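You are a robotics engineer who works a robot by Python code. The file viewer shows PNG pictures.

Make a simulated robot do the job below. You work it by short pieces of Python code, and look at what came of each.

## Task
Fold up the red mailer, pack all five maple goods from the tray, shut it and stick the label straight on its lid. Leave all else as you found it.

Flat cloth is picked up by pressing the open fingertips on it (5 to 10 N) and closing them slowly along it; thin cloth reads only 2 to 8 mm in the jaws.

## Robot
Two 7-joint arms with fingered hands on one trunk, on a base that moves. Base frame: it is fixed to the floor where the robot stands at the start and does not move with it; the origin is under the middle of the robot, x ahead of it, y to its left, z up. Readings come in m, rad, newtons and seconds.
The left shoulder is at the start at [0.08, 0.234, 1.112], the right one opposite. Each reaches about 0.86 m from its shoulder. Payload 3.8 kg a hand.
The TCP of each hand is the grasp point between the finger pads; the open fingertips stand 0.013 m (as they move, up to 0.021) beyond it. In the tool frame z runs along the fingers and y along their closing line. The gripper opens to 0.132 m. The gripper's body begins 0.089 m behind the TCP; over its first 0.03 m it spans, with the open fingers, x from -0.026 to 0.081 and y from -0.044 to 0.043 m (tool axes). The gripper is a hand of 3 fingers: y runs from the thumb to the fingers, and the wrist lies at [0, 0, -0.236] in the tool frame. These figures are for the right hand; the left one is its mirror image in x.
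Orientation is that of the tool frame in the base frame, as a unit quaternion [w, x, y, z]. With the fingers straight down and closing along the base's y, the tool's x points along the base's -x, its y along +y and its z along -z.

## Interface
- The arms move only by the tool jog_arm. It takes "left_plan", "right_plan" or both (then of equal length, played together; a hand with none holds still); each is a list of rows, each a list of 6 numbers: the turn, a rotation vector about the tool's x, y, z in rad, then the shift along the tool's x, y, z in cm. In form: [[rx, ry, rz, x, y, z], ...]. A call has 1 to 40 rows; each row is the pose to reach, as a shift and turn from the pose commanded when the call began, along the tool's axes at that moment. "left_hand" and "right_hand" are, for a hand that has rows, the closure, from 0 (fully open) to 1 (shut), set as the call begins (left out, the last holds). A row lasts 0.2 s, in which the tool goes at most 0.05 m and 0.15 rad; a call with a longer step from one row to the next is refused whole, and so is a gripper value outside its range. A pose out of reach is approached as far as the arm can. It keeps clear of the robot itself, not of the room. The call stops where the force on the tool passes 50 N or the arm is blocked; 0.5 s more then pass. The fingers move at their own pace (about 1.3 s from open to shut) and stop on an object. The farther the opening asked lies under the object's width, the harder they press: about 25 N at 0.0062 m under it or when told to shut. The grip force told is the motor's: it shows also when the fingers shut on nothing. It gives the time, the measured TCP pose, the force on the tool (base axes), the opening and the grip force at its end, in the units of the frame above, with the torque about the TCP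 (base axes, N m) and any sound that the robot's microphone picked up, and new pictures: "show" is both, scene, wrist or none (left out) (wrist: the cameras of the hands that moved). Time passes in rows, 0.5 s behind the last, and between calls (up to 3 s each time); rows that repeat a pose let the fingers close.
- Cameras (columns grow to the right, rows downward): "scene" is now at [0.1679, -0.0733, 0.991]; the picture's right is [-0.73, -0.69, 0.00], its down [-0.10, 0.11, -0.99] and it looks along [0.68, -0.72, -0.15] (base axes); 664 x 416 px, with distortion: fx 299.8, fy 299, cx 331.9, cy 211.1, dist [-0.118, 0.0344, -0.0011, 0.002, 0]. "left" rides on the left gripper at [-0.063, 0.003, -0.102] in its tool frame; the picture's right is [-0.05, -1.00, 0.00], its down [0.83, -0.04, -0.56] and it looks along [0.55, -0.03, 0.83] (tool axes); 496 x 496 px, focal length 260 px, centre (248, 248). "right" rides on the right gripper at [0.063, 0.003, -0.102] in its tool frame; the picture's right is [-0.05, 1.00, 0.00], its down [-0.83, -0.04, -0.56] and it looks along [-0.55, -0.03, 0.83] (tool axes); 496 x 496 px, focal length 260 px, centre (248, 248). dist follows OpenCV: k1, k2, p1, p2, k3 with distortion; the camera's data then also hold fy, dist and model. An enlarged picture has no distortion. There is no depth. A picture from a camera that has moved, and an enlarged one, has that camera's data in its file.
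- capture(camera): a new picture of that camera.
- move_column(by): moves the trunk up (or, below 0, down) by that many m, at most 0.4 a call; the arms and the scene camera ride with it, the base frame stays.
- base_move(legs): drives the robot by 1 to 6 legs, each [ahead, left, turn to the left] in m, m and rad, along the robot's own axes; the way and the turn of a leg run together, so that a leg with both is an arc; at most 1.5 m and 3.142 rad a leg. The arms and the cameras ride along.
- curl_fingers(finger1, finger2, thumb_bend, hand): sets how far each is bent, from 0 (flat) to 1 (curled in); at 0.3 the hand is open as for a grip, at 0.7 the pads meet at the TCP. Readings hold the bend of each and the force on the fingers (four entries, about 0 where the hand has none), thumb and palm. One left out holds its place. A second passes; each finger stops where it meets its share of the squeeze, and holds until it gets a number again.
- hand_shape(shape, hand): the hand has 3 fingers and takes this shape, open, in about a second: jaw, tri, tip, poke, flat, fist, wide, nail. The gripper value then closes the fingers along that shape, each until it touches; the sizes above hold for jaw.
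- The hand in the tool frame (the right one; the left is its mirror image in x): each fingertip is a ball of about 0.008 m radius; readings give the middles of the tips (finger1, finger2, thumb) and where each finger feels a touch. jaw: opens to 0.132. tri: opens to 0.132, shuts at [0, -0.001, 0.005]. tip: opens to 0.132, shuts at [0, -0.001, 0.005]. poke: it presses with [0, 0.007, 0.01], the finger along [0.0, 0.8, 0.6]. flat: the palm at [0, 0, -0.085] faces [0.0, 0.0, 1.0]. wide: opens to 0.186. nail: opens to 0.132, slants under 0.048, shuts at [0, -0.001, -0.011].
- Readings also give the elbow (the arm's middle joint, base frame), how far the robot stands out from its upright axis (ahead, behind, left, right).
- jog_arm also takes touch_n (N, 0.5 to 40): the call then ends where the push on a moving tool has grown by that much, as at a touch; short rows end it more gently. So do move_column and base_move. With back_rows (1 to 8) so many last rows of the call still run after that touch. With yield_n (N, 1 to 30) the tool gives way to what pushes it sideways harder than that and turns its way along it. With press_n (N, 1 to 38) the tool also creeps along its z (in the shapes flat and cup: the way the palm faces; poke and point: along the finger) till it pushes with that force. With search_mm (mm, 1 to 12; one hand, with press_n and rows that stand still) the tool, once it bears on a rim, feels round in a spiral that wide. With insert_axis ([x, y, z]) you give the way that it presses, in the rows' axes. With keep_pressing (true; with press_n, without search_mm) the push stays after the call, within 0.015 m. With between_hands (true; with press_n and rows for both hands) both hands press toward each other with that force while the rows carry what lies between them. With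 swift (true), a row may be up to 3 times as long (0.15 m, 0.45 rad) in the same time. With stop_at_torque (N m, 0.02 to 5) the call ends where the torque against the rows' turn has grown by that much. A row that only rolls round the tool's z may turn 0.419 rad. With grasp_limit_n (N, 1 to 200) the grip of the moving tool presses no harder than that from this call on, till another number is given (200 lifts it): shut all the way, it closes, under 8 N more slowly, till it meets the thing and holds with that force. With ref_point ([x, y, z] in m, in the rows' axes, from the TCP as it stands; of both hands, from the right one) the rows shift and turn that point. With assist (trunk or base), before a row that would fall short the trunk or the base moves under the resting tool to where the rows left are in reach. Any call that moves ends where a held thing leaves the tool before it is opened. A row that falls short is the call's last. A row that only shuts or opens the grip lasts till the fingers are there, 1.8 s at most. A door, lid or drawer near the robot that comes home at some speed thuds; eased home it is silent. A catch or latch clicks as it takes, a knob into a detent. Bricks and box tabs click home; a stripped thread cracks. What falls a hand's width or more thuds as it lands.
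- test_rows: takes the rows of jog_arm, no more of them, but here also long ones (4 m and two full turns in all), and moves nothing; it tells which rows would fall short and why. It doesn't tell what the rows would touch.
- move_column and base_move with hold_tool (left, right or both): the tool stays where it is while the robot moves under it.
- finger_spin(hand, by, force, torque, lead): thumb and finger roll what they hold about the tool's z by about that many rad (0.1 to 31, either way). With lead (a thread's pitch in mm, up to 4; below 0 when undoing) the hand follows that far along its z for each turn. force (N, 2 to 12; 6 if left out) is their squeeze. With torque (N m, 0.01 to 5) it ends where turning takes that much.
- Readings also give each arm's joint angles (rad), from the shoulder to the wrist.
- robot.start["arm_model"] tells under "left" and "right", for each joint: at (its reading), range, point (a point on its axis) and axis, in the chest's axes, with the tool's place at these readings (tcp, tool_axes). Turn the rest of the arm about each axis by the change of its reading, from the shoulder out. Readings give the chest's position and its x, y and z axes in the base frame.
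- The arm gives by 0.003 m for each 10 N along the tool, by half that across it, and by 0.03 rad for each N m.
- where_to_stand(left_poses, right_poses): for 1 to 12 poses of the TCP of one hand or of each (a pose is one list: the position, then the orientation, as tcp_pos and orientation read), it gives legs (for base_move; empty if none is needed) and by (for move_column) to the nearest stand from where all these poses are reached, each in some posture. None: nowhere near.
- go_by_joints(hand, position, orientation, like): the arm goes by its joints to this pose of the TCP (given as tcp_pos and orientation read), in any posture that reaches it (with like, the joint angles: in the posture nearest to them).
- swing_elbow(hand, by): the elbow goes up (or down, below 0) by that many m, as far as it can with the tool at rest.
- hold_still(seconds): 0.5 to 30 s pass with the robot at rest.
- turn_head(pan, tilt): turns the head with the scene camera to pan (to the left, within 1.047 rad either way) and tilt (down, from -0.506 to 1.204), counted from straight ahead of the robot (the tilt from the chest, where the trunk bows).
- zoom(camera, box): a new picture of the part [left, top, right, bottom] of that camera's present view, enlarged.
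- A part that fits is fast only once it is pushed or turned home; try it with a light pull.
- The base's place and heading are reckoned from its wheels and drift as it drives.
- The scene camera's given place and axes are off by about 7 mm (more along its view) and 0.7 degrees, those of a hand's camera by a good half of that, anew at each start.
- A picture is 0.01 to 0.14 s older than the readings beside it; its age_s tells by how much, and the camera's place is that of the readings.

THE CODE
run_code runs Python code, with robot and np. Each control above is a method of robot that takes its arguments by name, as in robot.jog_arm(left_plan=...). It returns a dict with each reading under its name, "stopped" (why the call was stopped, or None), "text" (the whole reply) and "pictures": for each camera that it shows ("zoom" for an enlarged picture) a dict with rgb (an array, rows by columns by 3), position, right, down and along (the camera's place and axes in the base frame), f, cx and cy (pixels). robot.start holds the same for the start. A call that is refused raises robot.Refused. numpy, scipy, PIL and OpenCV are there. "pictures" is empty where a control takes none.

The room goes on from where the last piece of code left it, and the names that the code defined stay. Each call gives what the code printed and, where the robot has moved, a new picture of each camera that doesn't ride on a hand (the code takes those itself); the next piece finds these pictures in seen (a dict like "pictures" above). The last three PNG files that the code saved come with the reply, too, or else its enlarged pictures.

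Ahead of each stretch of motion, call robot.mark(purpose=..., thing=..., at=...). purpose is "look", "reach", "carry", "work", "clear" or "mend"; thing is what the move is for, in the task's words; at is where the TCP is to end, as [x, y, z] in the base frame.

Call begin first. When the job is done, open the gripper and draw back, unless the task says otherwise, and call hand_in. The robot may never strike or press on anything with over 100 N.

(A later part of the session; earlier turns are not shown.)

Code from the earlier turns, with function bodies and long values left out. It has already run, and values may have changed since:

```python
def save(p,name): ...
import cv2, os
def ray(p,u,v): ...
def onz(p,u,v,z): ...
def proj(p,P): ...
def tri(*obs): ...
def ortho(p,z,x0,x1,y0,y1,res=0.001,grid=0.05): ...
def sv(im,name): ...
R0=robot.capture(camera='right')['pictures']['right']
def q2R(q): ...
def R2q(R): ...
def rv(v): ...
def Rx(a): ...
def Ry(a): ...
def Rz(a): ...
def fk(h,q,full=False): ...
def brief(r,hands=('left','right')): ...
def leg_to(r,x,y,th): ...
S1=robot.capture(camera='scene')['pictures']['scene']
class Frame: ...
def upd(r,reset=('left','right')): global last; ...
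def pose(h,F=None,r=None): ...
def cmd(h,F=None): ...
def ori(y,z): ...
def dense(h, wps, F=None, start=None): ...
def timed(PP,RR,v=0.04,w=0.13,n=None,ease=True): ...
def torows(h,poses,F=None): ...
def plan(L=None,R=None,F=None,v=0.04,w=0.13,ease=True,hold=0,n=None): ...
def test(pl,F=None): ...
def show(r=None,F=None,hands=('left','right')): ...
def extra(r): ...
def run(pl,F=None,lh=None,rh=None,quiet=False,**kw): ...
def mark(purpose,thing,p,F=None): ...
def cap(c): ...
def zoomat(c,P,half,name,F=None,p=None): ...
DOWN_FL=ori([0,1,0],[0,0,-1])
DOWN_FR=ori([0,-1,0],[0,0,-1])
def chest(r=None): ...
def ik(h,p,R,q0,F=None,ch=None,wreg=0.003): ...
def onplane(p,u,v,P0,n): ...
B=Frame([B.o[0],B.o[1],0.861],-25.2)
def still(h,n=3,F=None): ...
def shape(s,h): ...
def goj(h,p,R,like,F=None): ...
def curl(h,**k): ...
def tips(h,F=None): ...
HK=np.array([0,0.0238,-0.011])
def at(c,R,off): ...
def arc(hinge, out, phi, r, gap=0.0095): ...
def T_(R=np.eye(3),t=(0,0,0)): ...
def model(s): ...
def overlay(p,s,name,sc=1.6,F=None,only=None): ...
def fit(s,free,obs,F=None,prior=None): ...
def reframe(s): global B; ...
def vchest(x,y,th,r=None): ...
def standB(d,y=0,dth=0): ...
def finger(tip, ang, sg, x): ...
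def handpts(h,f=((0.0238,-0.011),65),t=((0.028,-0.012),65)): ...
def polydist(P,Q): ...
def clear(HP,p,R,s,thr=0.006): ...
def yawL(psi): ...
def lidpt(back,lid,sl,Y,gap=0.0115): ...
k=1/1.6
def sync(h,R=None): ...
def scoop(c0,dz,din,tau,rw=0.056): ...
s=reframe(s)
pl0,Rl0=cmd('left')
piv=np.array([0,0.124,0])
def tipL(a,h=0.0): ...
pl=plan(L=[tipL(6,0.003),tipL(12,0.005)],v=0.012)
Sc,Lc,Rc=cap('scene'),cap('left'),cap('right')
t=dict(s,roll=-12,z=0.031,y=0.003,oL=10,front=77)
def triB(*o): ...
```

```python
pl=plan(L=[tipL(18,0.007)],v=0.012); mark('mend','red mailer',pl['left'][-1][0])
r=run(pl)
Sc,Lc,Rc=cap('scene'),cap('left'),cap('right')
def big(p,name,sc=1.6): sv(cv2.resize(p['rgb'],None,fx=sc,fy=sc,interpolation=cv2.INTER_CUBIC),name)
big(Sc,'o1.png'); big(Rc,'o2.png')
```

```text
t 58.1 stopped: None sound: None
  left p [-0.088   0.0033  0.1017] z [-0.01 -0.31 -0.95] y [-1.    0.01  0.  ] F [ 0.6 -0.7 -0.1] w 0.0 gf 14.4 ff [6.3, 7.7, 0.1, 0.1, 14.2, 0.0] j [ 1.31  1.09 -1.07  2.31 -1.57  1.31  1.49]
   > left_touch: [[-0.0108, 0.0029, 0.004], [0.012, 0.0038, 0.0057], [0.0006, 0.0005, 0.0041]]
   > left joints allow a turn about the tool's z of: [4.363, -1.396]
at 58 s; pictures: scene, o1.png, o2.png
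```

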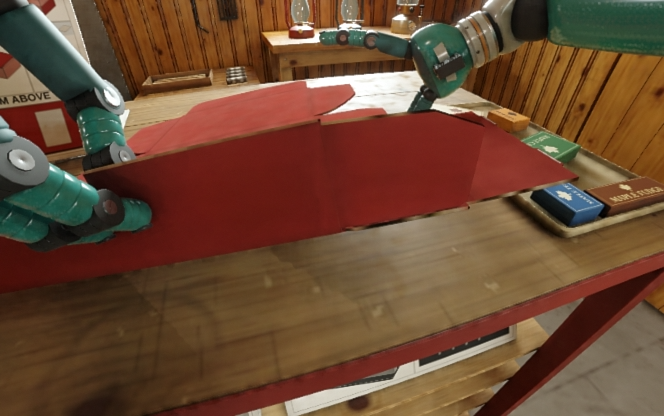

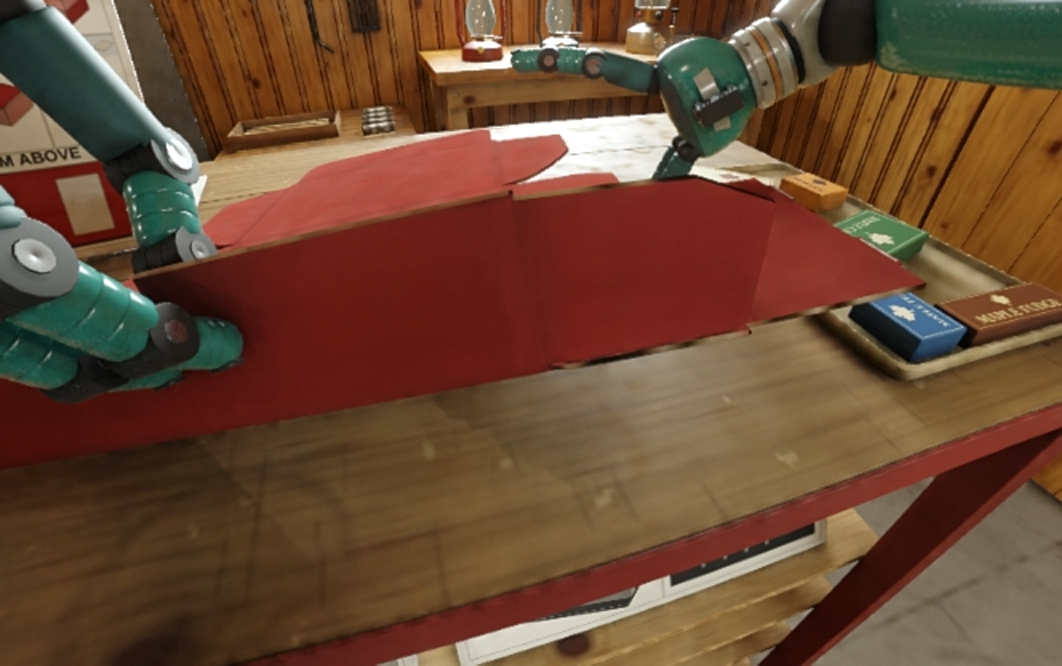

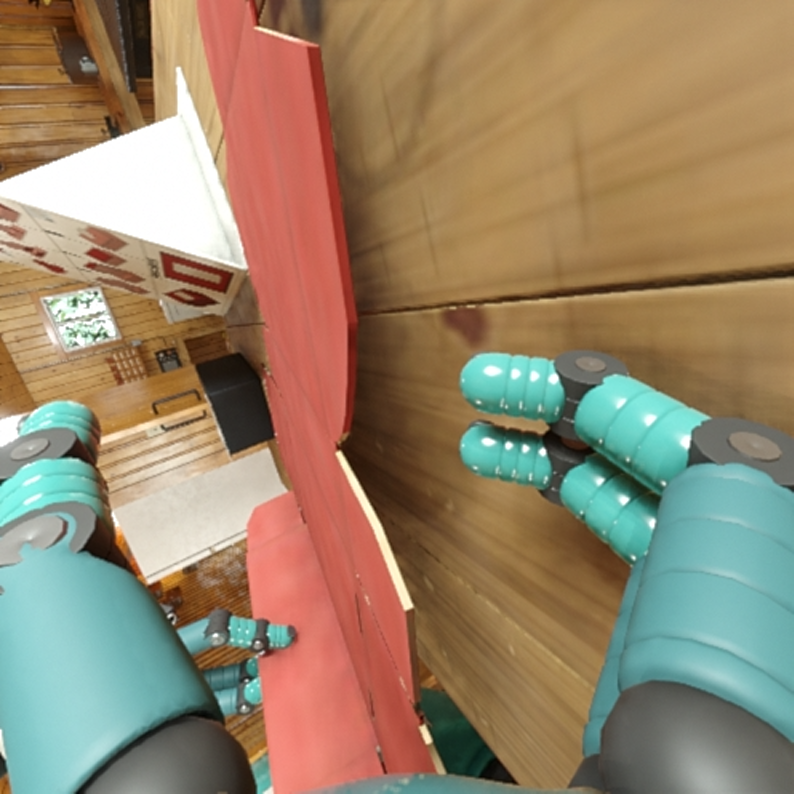

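```python
print('wing5',triB((Rc,308,44),(Sc,559,135)))
print('wing4',triB((Rc,348,320),(Sc,567,148)))
print('notch',triB((Rc,337,447),(Sc,515,183)))
print('ear2',triB((Rc,406,610),(Sc,618,180)))
print('sideF',triB((Rc,420,728),(Sc,640,192)))
```

```text
wing5 (array([ 0.2627, -0.1759,  0.0519]), [0.0007, 0.0007])
wing4 (array([ 0.2056, -0.1737,  0.0556]), [0.0004, 0.0004])
notch (array([ 0.1404, -0.122 ,  0.051 ]), [0.0002, 0.0002])
ear2 (array([ 0.1157, -0.1922,  0.0614]), [0.0023, 0.0023])
sideF (array([ 0.0698, -0.1961,  0.0689]), [0.0009, 0.0009])
at 58 s; pictures: none, as the robot has not moved
```

```python
im=ortho(B.cam(S1),0.0,-0.2,0.4,-0.5,0.45,0.0009)
def drawtop(im,s,x1,y1,res):
    for n,Q in model(s).items():
        pts=np.stack([(y1-Q[:,1])/res,(x1-Q[:,0])/res],-1); cv2.polylines(im,[(pts*8).astype(np.int32)],True,(0,255,120),1,cv2.LINE_AA,3)
    return im
sv(drawtop(im,s,0.4,0.45,0.0009),'o1.png')
im=ortho(B.cam(R0),0.0,-0.2,0.4,-0.2,0.45,0.0009); sv(drawtop(im,s,0.4,0.45,0.0009),'o2.png')
```

```text
at 58 s; pictures: o1.png, o2.png
```

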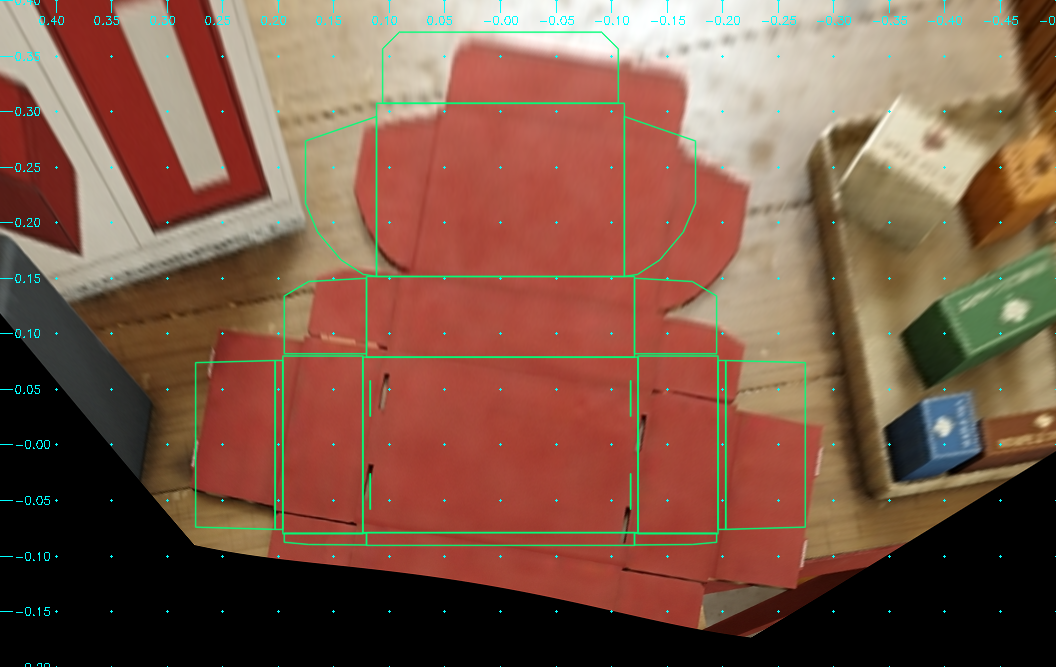

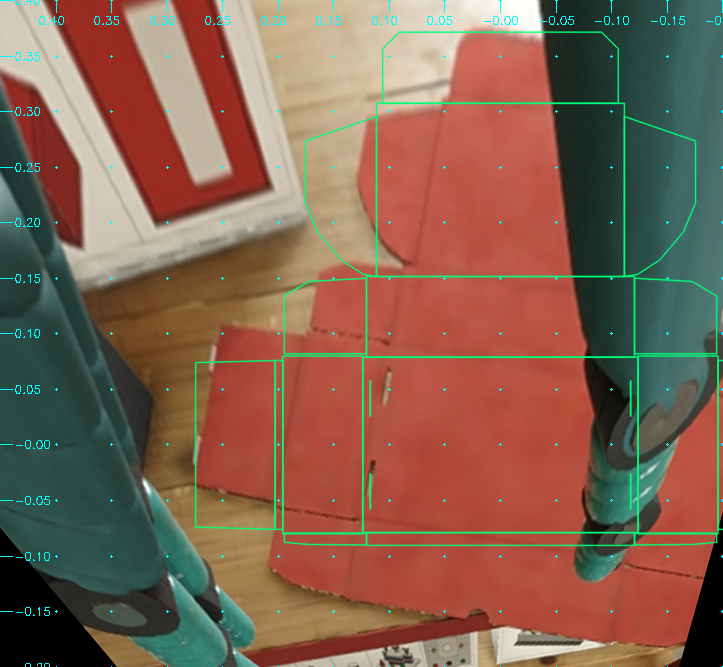

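```python
Bp=B; pv=np.array([-0.085,0,0]); M4=Rz(-4)
B=Frame(Bp.w(pv-M4@pv),Bp.yaw-4)     # same coordinates now describe the turned blank
Re2=Rz(-4)@Rx(62)@DOWN_FR
pA=plan(L=[tipL(18,0.007)],R=[at([0.177,-0.124,0.033],Re2,HK)],v=0.018)
stL=pA['left'][-1]; stR=pA['right'][-1]
Lb=timed(*dense('left',[tipL(9,0.004),tipL(0,0.001)],start=stL),v=0.014)
pl={'left':pA['left']+Lb,'right':pA['right']+[stR]*len(Lb)}; test(pl)
mark('mend','red mailer back wall',stR[0])
r=run(pl)
Sc,Lc,Rc=cap('scene'),cap('left'),cap('right'); big(Sc,'o1.png'); big(Rc,'o2.png'); big(Lc,'o3.png')
```

```text
10 rows: every row is in reach
left fingertips at the last pose, as now bent (base frame): [[0.498, -0.54, 0.91], [0.49, -0.562, 0.909], [0.508, -0.556, 0.911]]
right fingertips at the last pose, as now bent (base frame): [[0.73, -0.745, 0.894], [0.708, -0.736, 0.893], [0.742, -0.687, 0.999]]
t 60.5 stopped: None sound: None
  left p [-0.0879 -0.0206  0.0529] z [-0. -0. -1.] y [-1.  0.  0.] F [-1.2  0.5 -0.4] w 0.0 gf 15.3 ff [7.3, 9.0, 0.1, 0.0, 16.1, 0.0] j [ 1.44  0.78 -1.27  2.17 -1.7   1.55  1.62]
  right p [ 0.1772 -0.1016  0.0479] z [ 0.06  0.88 -0.47] y [-0.04 -0.47 -0.88] F [-0.9 -0.6  0.7] w 0.1053 gf 0.1 ff [0.4, 0.5, 0.0, 0.0, 0.1, 0.0] j [ 1.03  0.62 -0.76  1.09 -1.12  1.02 -1.26]
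   > left_touch: [[-0.0119, 0.0052, 0.0048], [0.0107, 0.0031, 0.0038], [0.0007, 0.0001, 0.0049]]
   > right_touch: [[0.0095, 0.0164, -0.0134], [-0.0079, 0.0182, -0.01], -]
   > left joints allow a turn about the tool's z of: [4.538, -1.396]
   > right joints allow a turn about the tool's z of: [5.236, -1.745]
at 60 s; pictures: scene, o1.png, o2.png, o3.png
```

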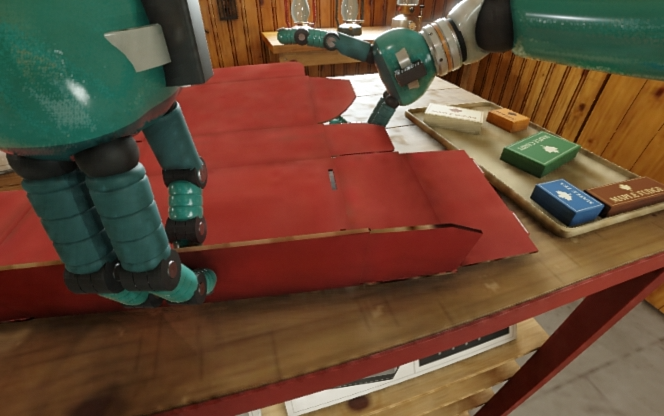

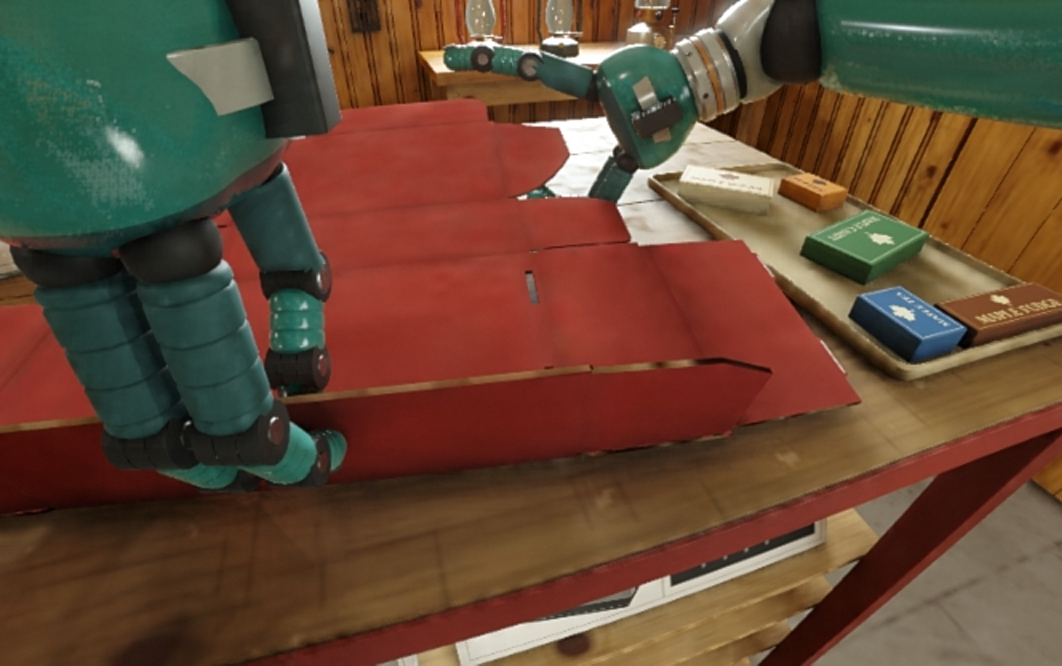

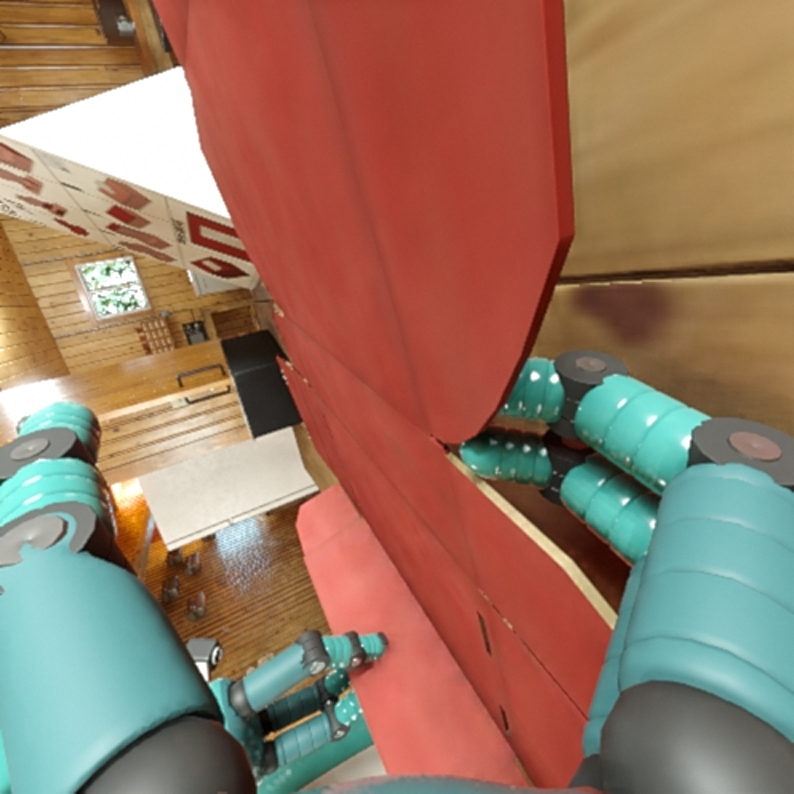

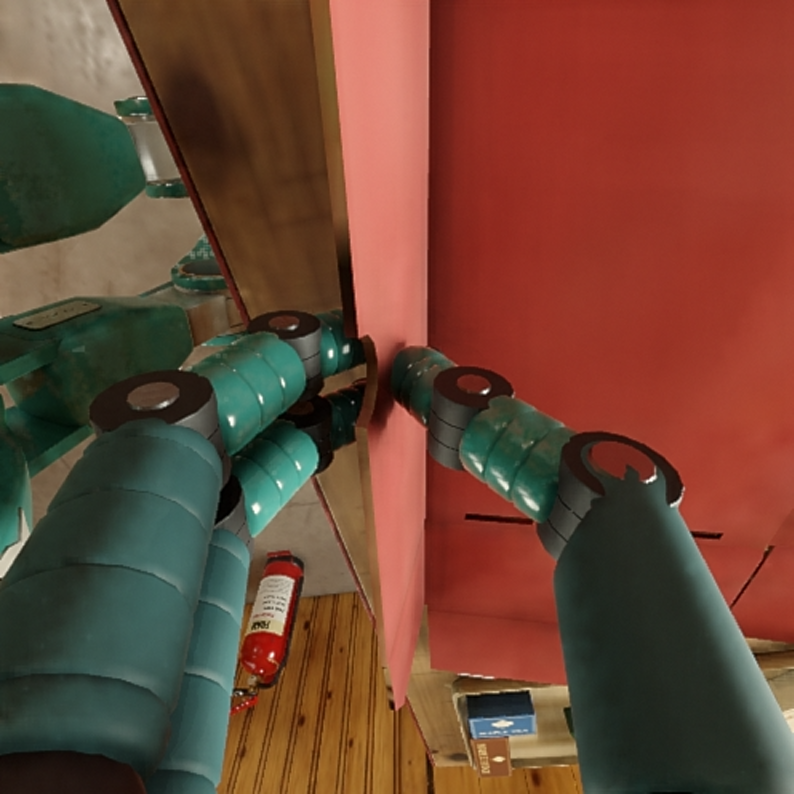

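```python
def O(*o): return [(p,n,i,u*k,v*k) for p,n,i,u,v in o]
obs=O((Rc,'slotBR',1,481,614),(Rc,'slotBR',0,491,654),(Rc,'slotFR',0,501,706),(Rc,'slotFR',1,507,730),(Rc,'wR',4,559,237),(Rc,'lid',1,432,436),
(Sc,'slotBR',1,529,271),(Sc,'slotBR',0,535,302),(Sc,'wR',5,559,128),(Sc,'wR',4,569,153),(Sc,'bR',3,861,402),(Sc,'bR',2,744,240),(Sc,'front',2,591,366),(Sc,'eFR',2,772,370),
(Lc,'slotFR',1,466,517),(Lc,'slotFR',0,530,521),(Lc,'slotBR',1,722,537))
t=fit(dict(s,pitch=-9,z=0.012),['x','y','z','yaw','pitch','roll','front','back','lid','wR','oR'],obs)
overlay(Rc,t,'o2.png'); overlay(Sc,t,'o1.png')
```

```text
{'x': -0.0013, 'y': -0.0008, 'z': 0.011, 'yaw': 4.8, 'pitch': -7.2, 'roll': -2.5, 'front': 82.2, 'back': 0.1, 'lid': -0.9, 'wR': 1.3, 'oR': -2.2} res mm [2.2 1.7 0.2 1.9 4.  4.3 2.4 1.2 1.1 2.1 2.1 0.8 0.1 1.6 3.  2.1 5.6]
at 60 s; pictures: o2.png, o1.png
```

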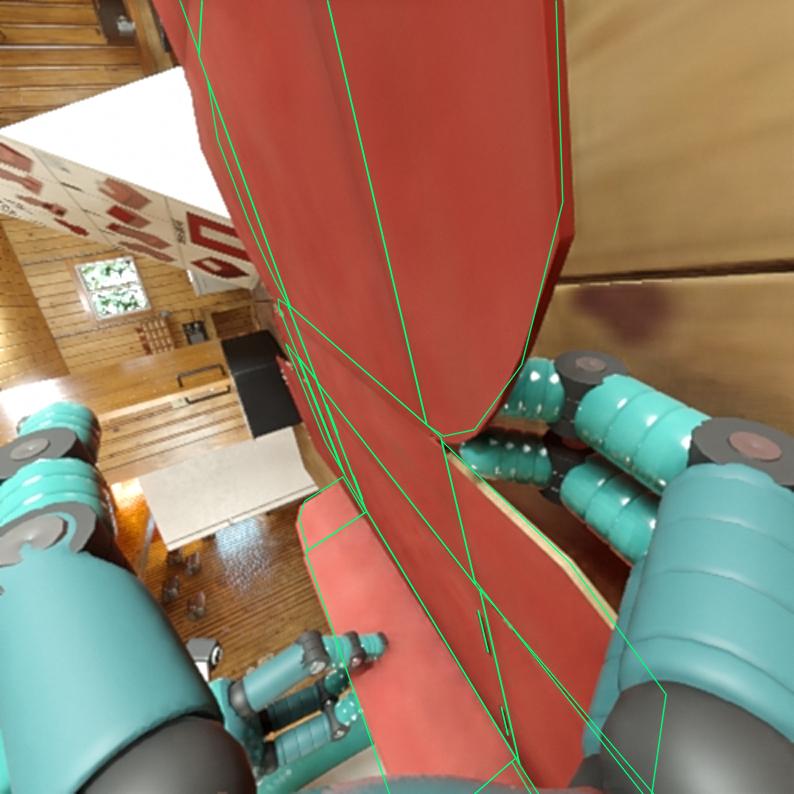

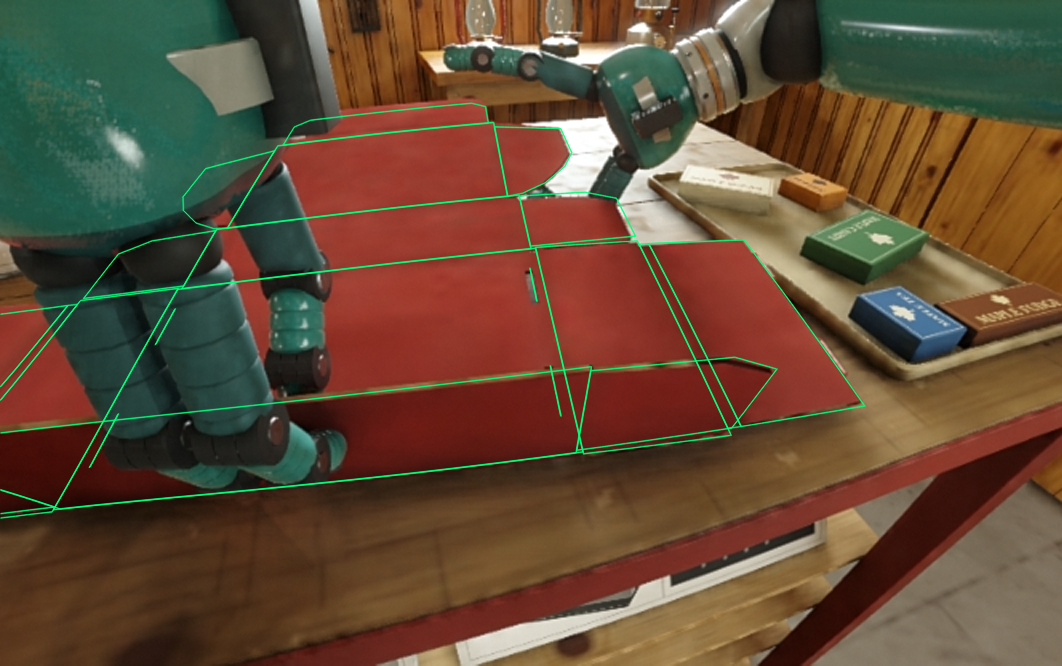

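```python
RH=Rx(2.4)@Ry(-25)@DOWN_FL
Lw=[([-0.086,-0.02,0.10],None),([-0.06,-0.01,0.112],yawL(65)),([-0.03,0.0,0.095],Ry(-6)@yawL(25)),([-0.034,0.0,0.040],Rz(4.8)@RH)]
pl=plan(L=Lw,w=0.145); test(pl)
HPl=handpts('left',f=((0.063,0.005),0),t=((0.063,0.005),0))
for p,R in pl['left']: print(p.round(3),clear(HPl,p,R,t,0.008))
```

```text
14 rows: every row is in reach
left fingertips at the last pose, as now bent (base frame): [[0.576, -0.547, 0.901], [0.554, -0.543, 0.892], [0.561, -0.559, 0.897]]
[-0.088 -0.02   0.072] 
[-0.085 -0.02   0.102] 
[-0.077 -0.017  0.108] 
[-0.067 -0.013  0.111] 
[-0.059 -0.01   0.112] 
[-0.051 -0.007  0.111] 
[-0.044 -0.004  0.108] 
[-0.037 -0.002  0.105] 
[-0.032 -0.001  0.1  ] 
[-0.03   0.     0.095] 
[-0.03   0.     0.085] 
[-0.031  0.     0.069] 
[-0.033  0.     0.05 ] 
[-0.034  0.     0.04 ]
at 60 s; pictures: scene
```

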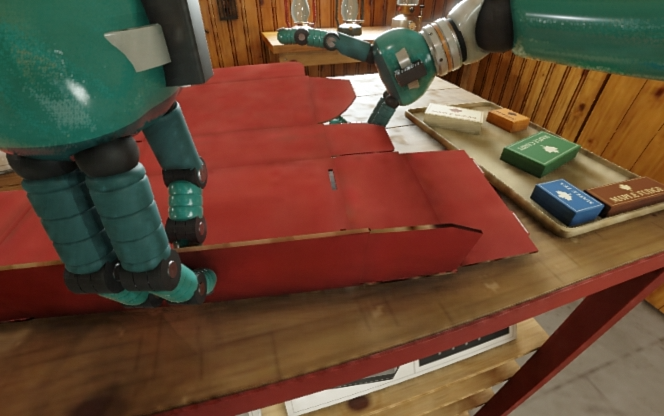

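```python
pl['left']=[cmd('left')]*2+pl['left']
mark('reach','red mailer',[-0.034,0,0.02])
r=run(pl,lh=0.17)
mark('work','red mailer',[-0.034,0,0.018])
p,R=cmd('left'); r=run(plan(L=[([-0.034,0,0.013],None)],v=0.008,ease=False)); show(hands=('right',))
Sc,Lc,Rc=cap('scene'),cap('left'),cap('right'); t.update(z=0,pitch=0,roll=0,back=20,lid=-5,oR=0); overlay(Rc,t,'o2.png'); overlay(Sc,t,'o1.png'); overlay(Lc,t,'o3.png')
```

```text
t 61.9 stopped: stopped in row 1 (right hand): the held thing left the tool; the commanded pose is now the measured one sound: None
  left p [-0.0878 -0.0201  0.0531] z [-0.  0. -1.] y [-1.  0.  0.] F [-0.3  0.4 -0.3] w 0.0965 gf 0.0 ff [0.0, 0.0, 0.0, 0.0, 0.0, 0.0] j [ 1.44  0.78 -1.27  2.17 -1.7   1.55  1.62]
   > right_touch: [[0.012, 0.0161, -0.0143], -, -]
   > left joints allow a turn about the tool's z of: [4.538, -1.396]
   > stopped in row 1 (right hand): the held thing left the tool; the commanded pose is now the measured one
t 64.3 stopped: None sound: None
  left p [-0.035  -0.0006  0.0172] z [ 0.01 -0.   -1.  ] y [-1.    0.01 -0.01] F [-3.9 -1.4  7.9] w 0.1089 gf 0.0 ff [2.1, 0.1, 0.0, 0.1, 6.2, 0.0] j [ 1.38  0.8  -1.31  1.99 -1.76  1.48  1.42]
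   > left_touch: [[-0.0114, 0.0459, -0.0562], -, [-0.0012, -0.0689, 0.0127]]
   > right_touch: [[0.0088, 0.0201, -0.0126], [-0.0148, 0.0278, -0.0096], -]
   > left joints allow a turn about the tool's z of: [4.363, -1.571]
t 64.3 stopped: None sound: None
  right p [ 0.1777 -0.1034  0.0478] z [ 0.06  0.88 -0.47] y [-0.03 -0.47 -0.88] F [ 1.6 -0.2  0. ] w 0.1066 gf 2.7 ff [1.7, 2.9, 0.0, 0.1, 0.1, 0.1] j [ 1.03  0.61 -0.76  1.09 -1.12  1.02 -1.27]
at 64 s; pictures: scene, o2.png, o1.png, o3.png
```

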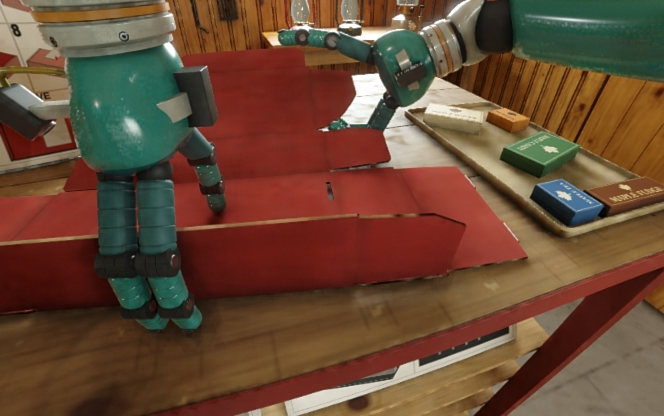

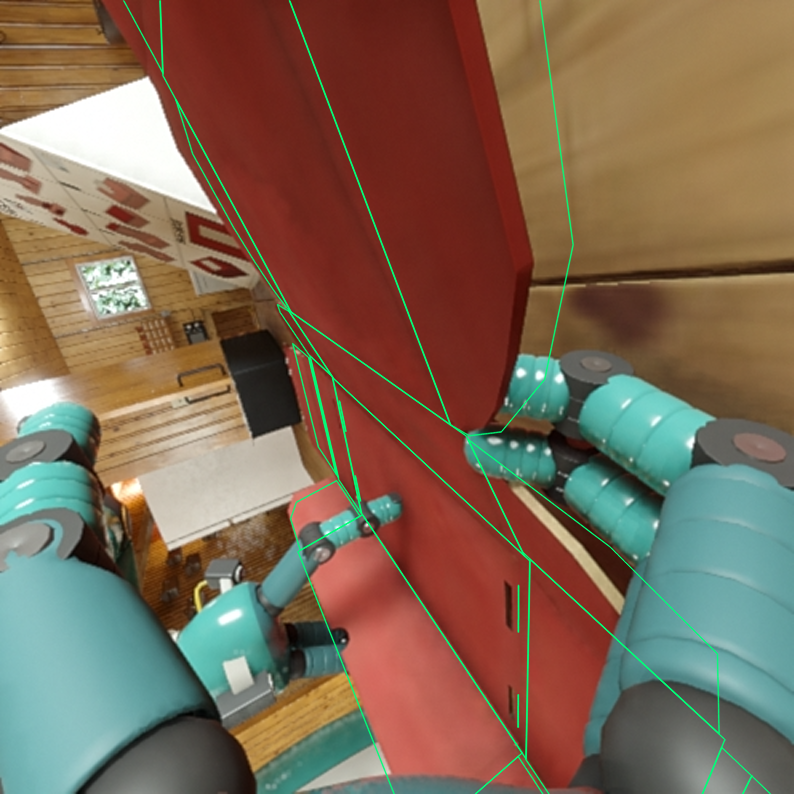

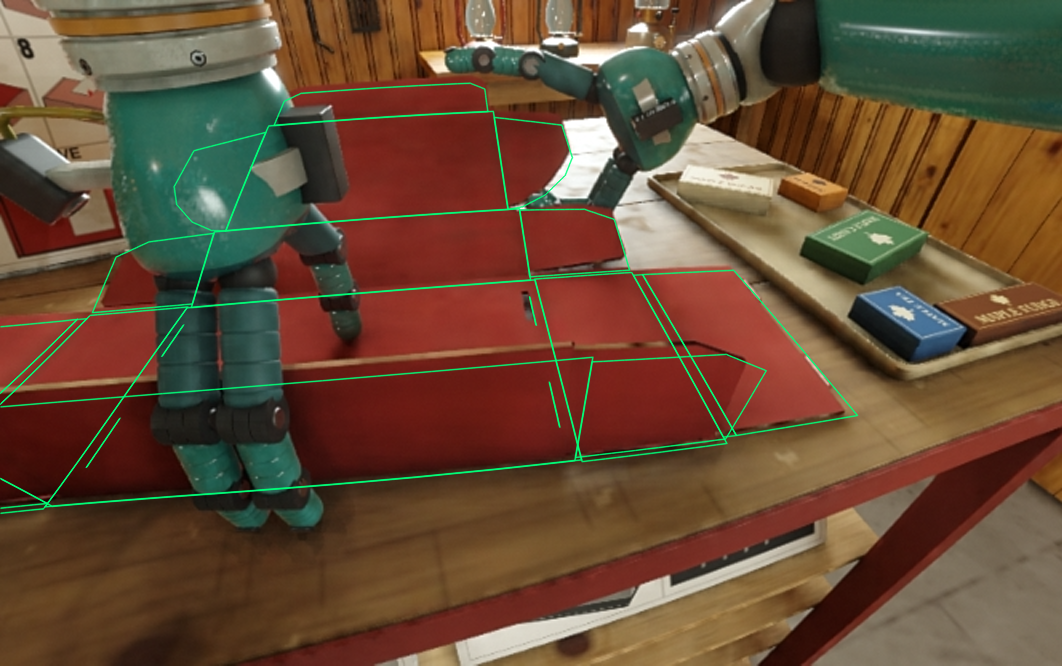

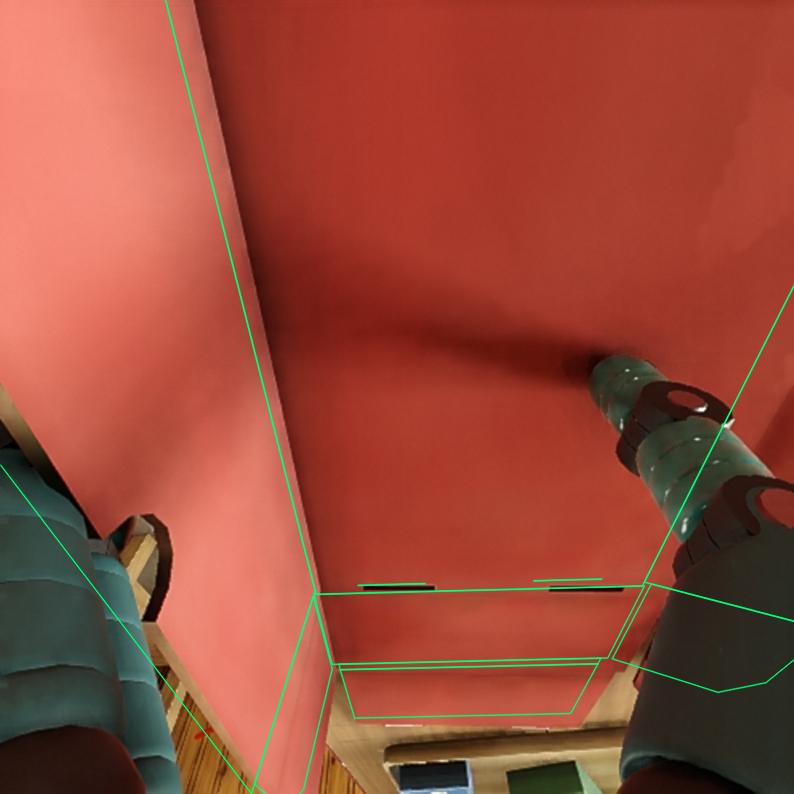

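```python
import re
def go(pl,F=None,**kw):
    # runs the rows; carries on after a lost-touch stop, raises on any other stop
    for _ in range(6):
        r=run(pl,F,**kw); st=r['stopped']
        if not st: return r
        if 'held thing left' in st:
            i=int(re.search(r'row (\d+)',st).group(1)); j=max(i-2,0)
            for h in pl: sync(h)
            pl={h:pl[h][j:] for h in pl}
            for h in pl:   # keep the first step short
                p,R=cmd(h,F); 
            continue
        if 'touch_n' in kw or 'stop_at_torque' in kw: return r
        raise RuntimeError(st)
    raise RuntimeError('stopped too often')
sync('left'); sync('right')
p,R=cmd('right'); f1=np.array([0.012,0.0238,-0.011]); Rr=Ry(-24)@R
Rw=[at(p+R@f1+[0.002,0,0.003],Rr,f1)]
Lw=[([-0.055,-0.003,0.05],None),([-0.06,-0.005,0.112],yawL(85)),([-0.045,0.0,0.112],yawL(60)),([-0.03,0.0,0.095],Ry(-6)@yawL(25)),([-0.033,0.0,0.040],Rz(4.8)@RH)]
pl=plan(L=Lw,w=0.145); rr=timed(*dense('right',Rw)); pl['right']=rr+[rr[-1]]*(len(pl['left'])-len(rr)); test(pl)
for p,R in pl['left']: print(p.round(3),clear(HPl,p,R,dict(t,pitch=-7,z=0.011,roll=-2.5,back=0),0.008))
print(clear(handpts('right'),*Rw[0],t))
```

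```text
sync left [-0.0003  0.0014  0.0012]
sync right [ 0.0003  0.0007 -0.0012]
15 rows: every row is in reach
left fingertips at the last pose, as now bent (base frame): [[0.589, -0.496, 0.904], [0.568, -0.49, 0.894], [0.547, -0.615, 0.894]]
right fingertips at the last pose, as now bent (base frame): [[0.732, -0.746, 0.895], [0.712, -0.736, 0.884], [0.704, -0.673, 0.989]]
[-0.046 -0.001  0.029] thtip-base:-0 f10-front:-1 f11-front:-0 f1tip-front:8 f20-front:0 f21-front:1
[-0.057 -0.004  0.065] 
[-0.06  -0.005  0.103] 
[-0.058 -0.004  0.112] 
[-0.053 -0.002  0.112] 
[-0.047 -0.     0.112] 
[-0.043  0.     0.112] 
[-0.038  0.     0.109] 
[-0.034  0.     0.106] 
[-0.031  0.     0.1  ] 
[-0.03   0.     0.094] 
[-0.03   0.     0.084] 
[-0.031  0.     0.069] 
[-0.032  0.     0.05 ] 
[-0.033  0.     0.04 ] 
f11-wR:4 f1tip-wR:-6 f2tip-wR:-3 f20-table:0 f21-table:1
at 64 s; pictures: scene
```

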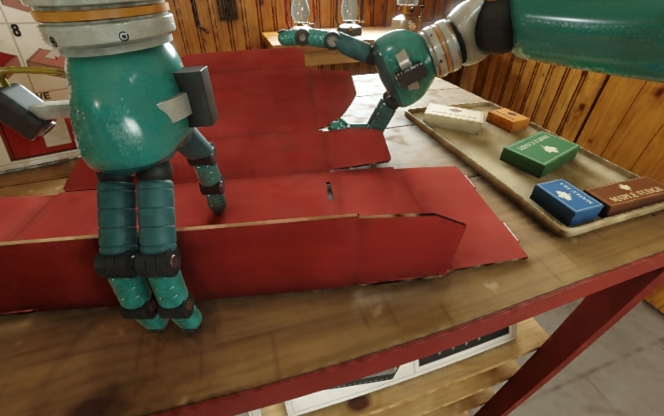

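```python
p,R=cmd('right'); Rw=[at(p+R@f1+[0.001,0,0.011],Rr,f1)]; print(clear(handpts('right'),*Rw[0],t))
Lw=[([-0.040,0,0.04],None),([-0.057,-0.003,0.07],None),([-0.06,-0.005,0.115],yawL(85)),([-0.045,0.0,0.115],yawL(60)),([-0.03,0.0,0.097],Ry(-6)@yawL(25)),([-0.033,0.0,0.040],Rz(4.8)@RH)]
pl=plan(L=Lw,w=0.145); rr=[cmd('right')]*2+timed(*dense('right',Rw),w=0.1); pl['right']=rr+[rr[-1]]*(len(pl['left'])-len(rr))
mark('mend','red mailer',[-0.033,0,0.04])
r=go(pl)
Sc,Lc,Rc=cap('scene'),cap('left'),cap('right'); big(Sc,'o1.png'); big(Rc,'o2.png'); big(Lc,'o3.png')
```

```text
f11-wR:-4 f1tip-wR:-8 f21-wR:3 f2tip-wR:-8
t 65.4 stopped: stopped in row 4 (right hand): the held thing left the tool; the commanded pose is now the measured one sound: None
  left p [-0.0518 -0.0011  0.0595] z [ 0. -0. -1.] y [-1.  0. -0.] F [ 0.3  0.5 -0.5] w 0.1096 gf 0.1 ff [0.0, 0.0, 0.0, 0.0, 0.0, 0.0] j [ 1.43  0.83 -1.24  2.08 -1.68  1.54  1.48]
  right p [ 0.1788 -0.1009  0.0484] z [ 0.06  0.88 -0.47] y [-0.03 -0.47 -0.88] F [ 0.4  0.3 -0.6] w 0.1048 gf 0.1 ff [0.6, 0.0, 0.1, 0.0, 0.0, 0.1] j [ 1.03  0.62 -0.76  1.09 -1.12  1.02 -1.26]
   > right_touch: [[0.0112, 0.018, -0.0126], -, -]
   > left joints allow a turn about the tool's z of: [4.363, -1.571]
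   > right joints allow a turn about the tool's z of: [5.236, -1.745]
   > stopped in row 4 (right hand): the held thing left the tool; the commanded pose is now the measured one
sync left [-0.0006 -0.0007  0.0001]
sync right [ 0.0004 -0.0009  0.0012]
t 68.9 stopped: None sound: None
  left p [-0.0342  0.0007  0.0396] z [ 0.42  0.07 -0.9 ] y [-0.09  1.    0.04] F [ 0.2  0.6 -1. ] w 0.1096 gf 0.0 ff [0.1, 0.1, 0.1, 0.0, 0.1, 0.0] j [ 1.48  0.78 -1.46  2.29 -2.19  1.59  0.32]
  right p [ 0.1739 -0.1037  0.0552] z [ 0.24  0.88 -0.4 ] y [ 0.33 -0.47 -0.82] F [ 0.   0.5 -1. ] w 0.1058 gf 0.4 ff [0.6, 0.1, 0.1, 0.0, 0.0, 0.0] j [ 0.89  0.68 -0.71  1.37 -1.26  0.76 -1.48]
   > right_touch: [[0.0131, 0.0186, -0.0128], -, -]
   > left joints allow a turn about the tool's z of: [4.363, -2.967]
   > right joints allow a turn about the tool's z of: [5.934, -1.571]
at 69 s; pictures: scene, o1.png, o2.png, o3.png
```

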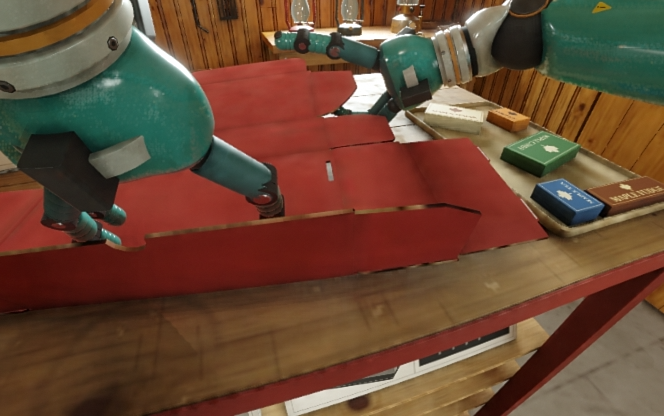

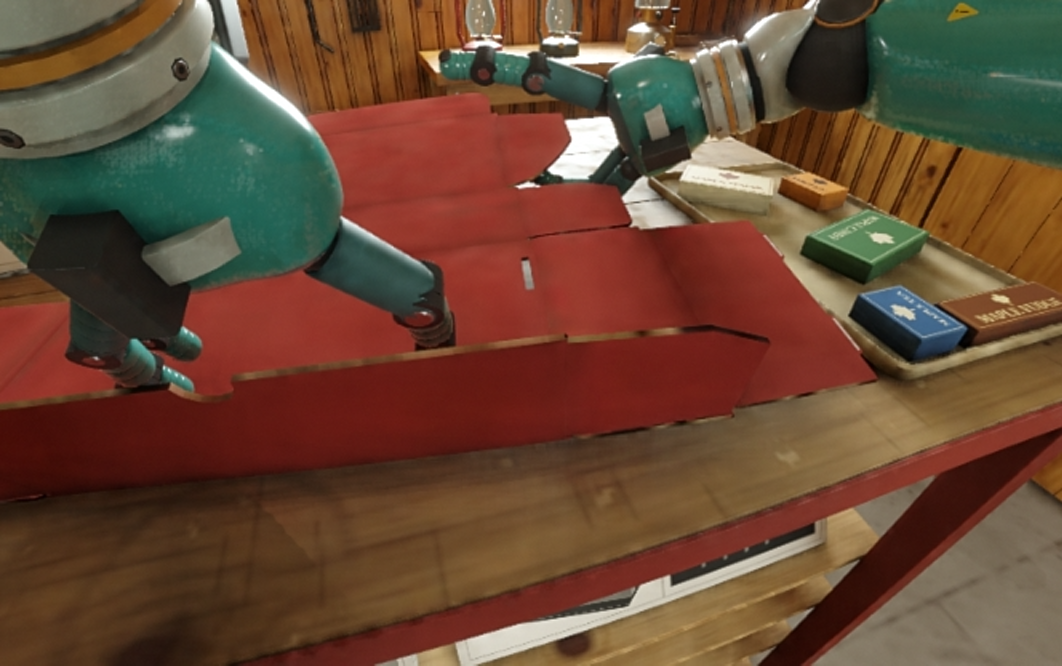

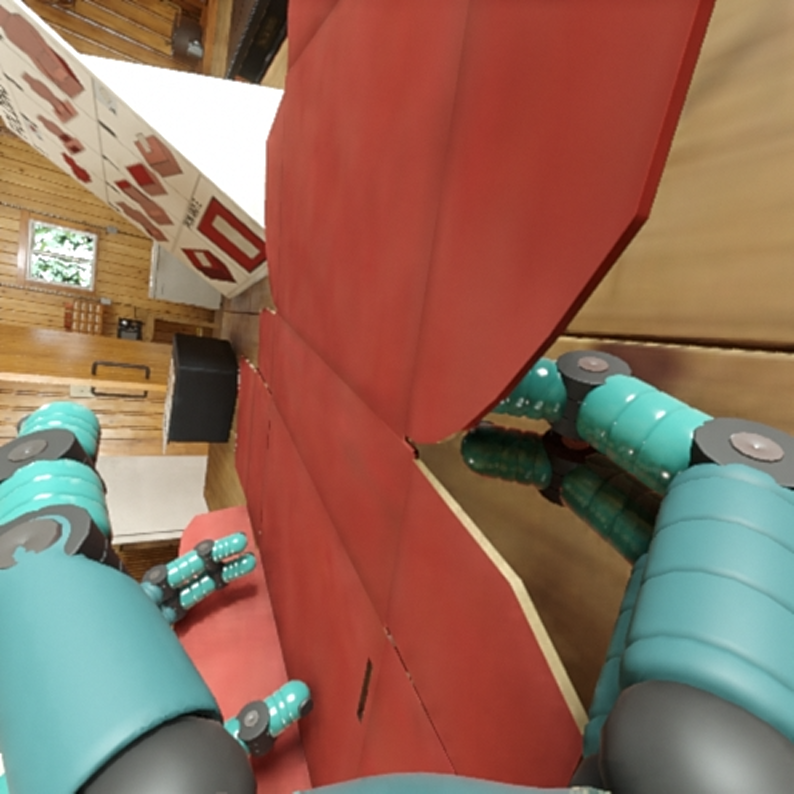

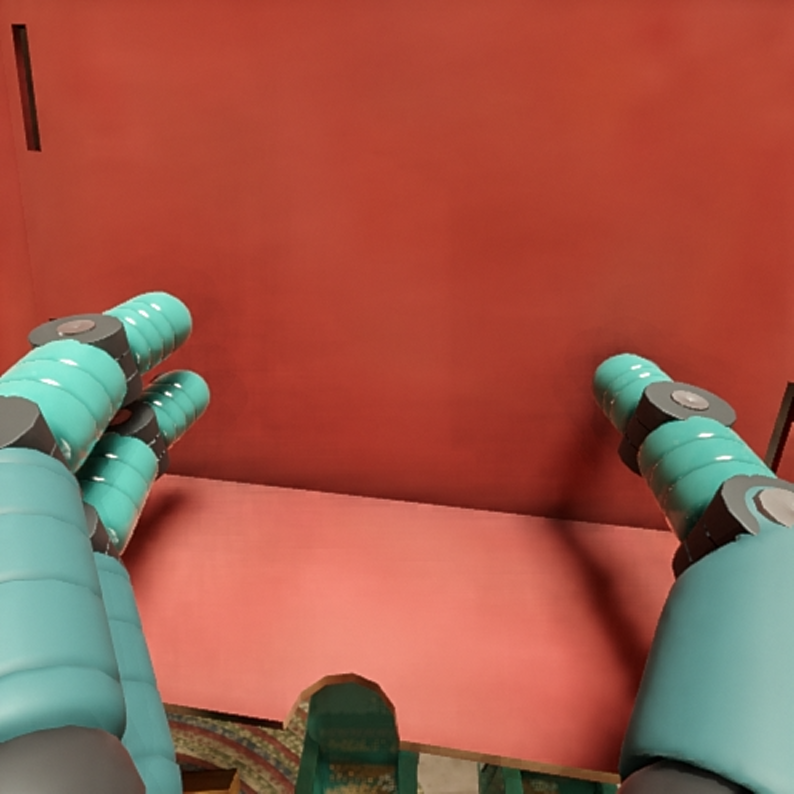

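```python
pl=plan(L=[([-0.033,0,0.021],None),([-0.033,0,0.015],Rz(3)@RH),([-0.033,0,0.013],Rz(-1.5)@RH)],v=0.007,w=0.025,ease=False)
mark('work','red mailer',[-0.033,0,0.018])
r=go(pl); show(hands=('right',))
Sc,Lc,Rc=cap('scene'),cap('left'),cap('right'); t.update(yaw=0,back=27,lid=-3,wR=5); overlay(Rc,t,'o2.png'); overlay(Sc,t,'o1.png'); overlay(Lc,t,'o3.png')
```

```text
t 71.1 stopped: None sound: None
  left p [-0.0342 -0.0008  0.0202] z [ 0.43  0.03 -0.9 ] y [0.   1.   0.03] F [-1.4 -0.4 17.1] w 0.1104 gf 0.1 ff [0.0, 7.9, 0.1, 0.0, 9.7, 0.0] j [ 1.44  0.79 -1.51  2.29 -2.28  1.52  0.24]
   > left_touch: [-, [0.0163, 0.0699, 0.0119], [0.0049, -0.0711, 0.0118]]
   > right_touch: [[0.0115, 0.0194, -0.0114], [-0.0089, 0.0178, -0.0108], -]
   > left joints allow a turn about the tool's z of: [4.363, -3.316]
t 71.1 stopped: None sound: None
  right p [ 0.1723 -0.1033  0.0531] z [ 0.24  0.88 -0.4 ] y [ 0.33 -0.47 -0.82] F [-0.2 -0.5  0.2] w 0.1077 gf 1.4 ff [2.5, 0.8, 0.1, 0.1, 0.0, 0.0] j [ 0.89  0.68 -0.71  1.37 -1.26  0.76 -1.48]
at 71 s; pictures: scene, o2.png, o1.png, o3.png
```

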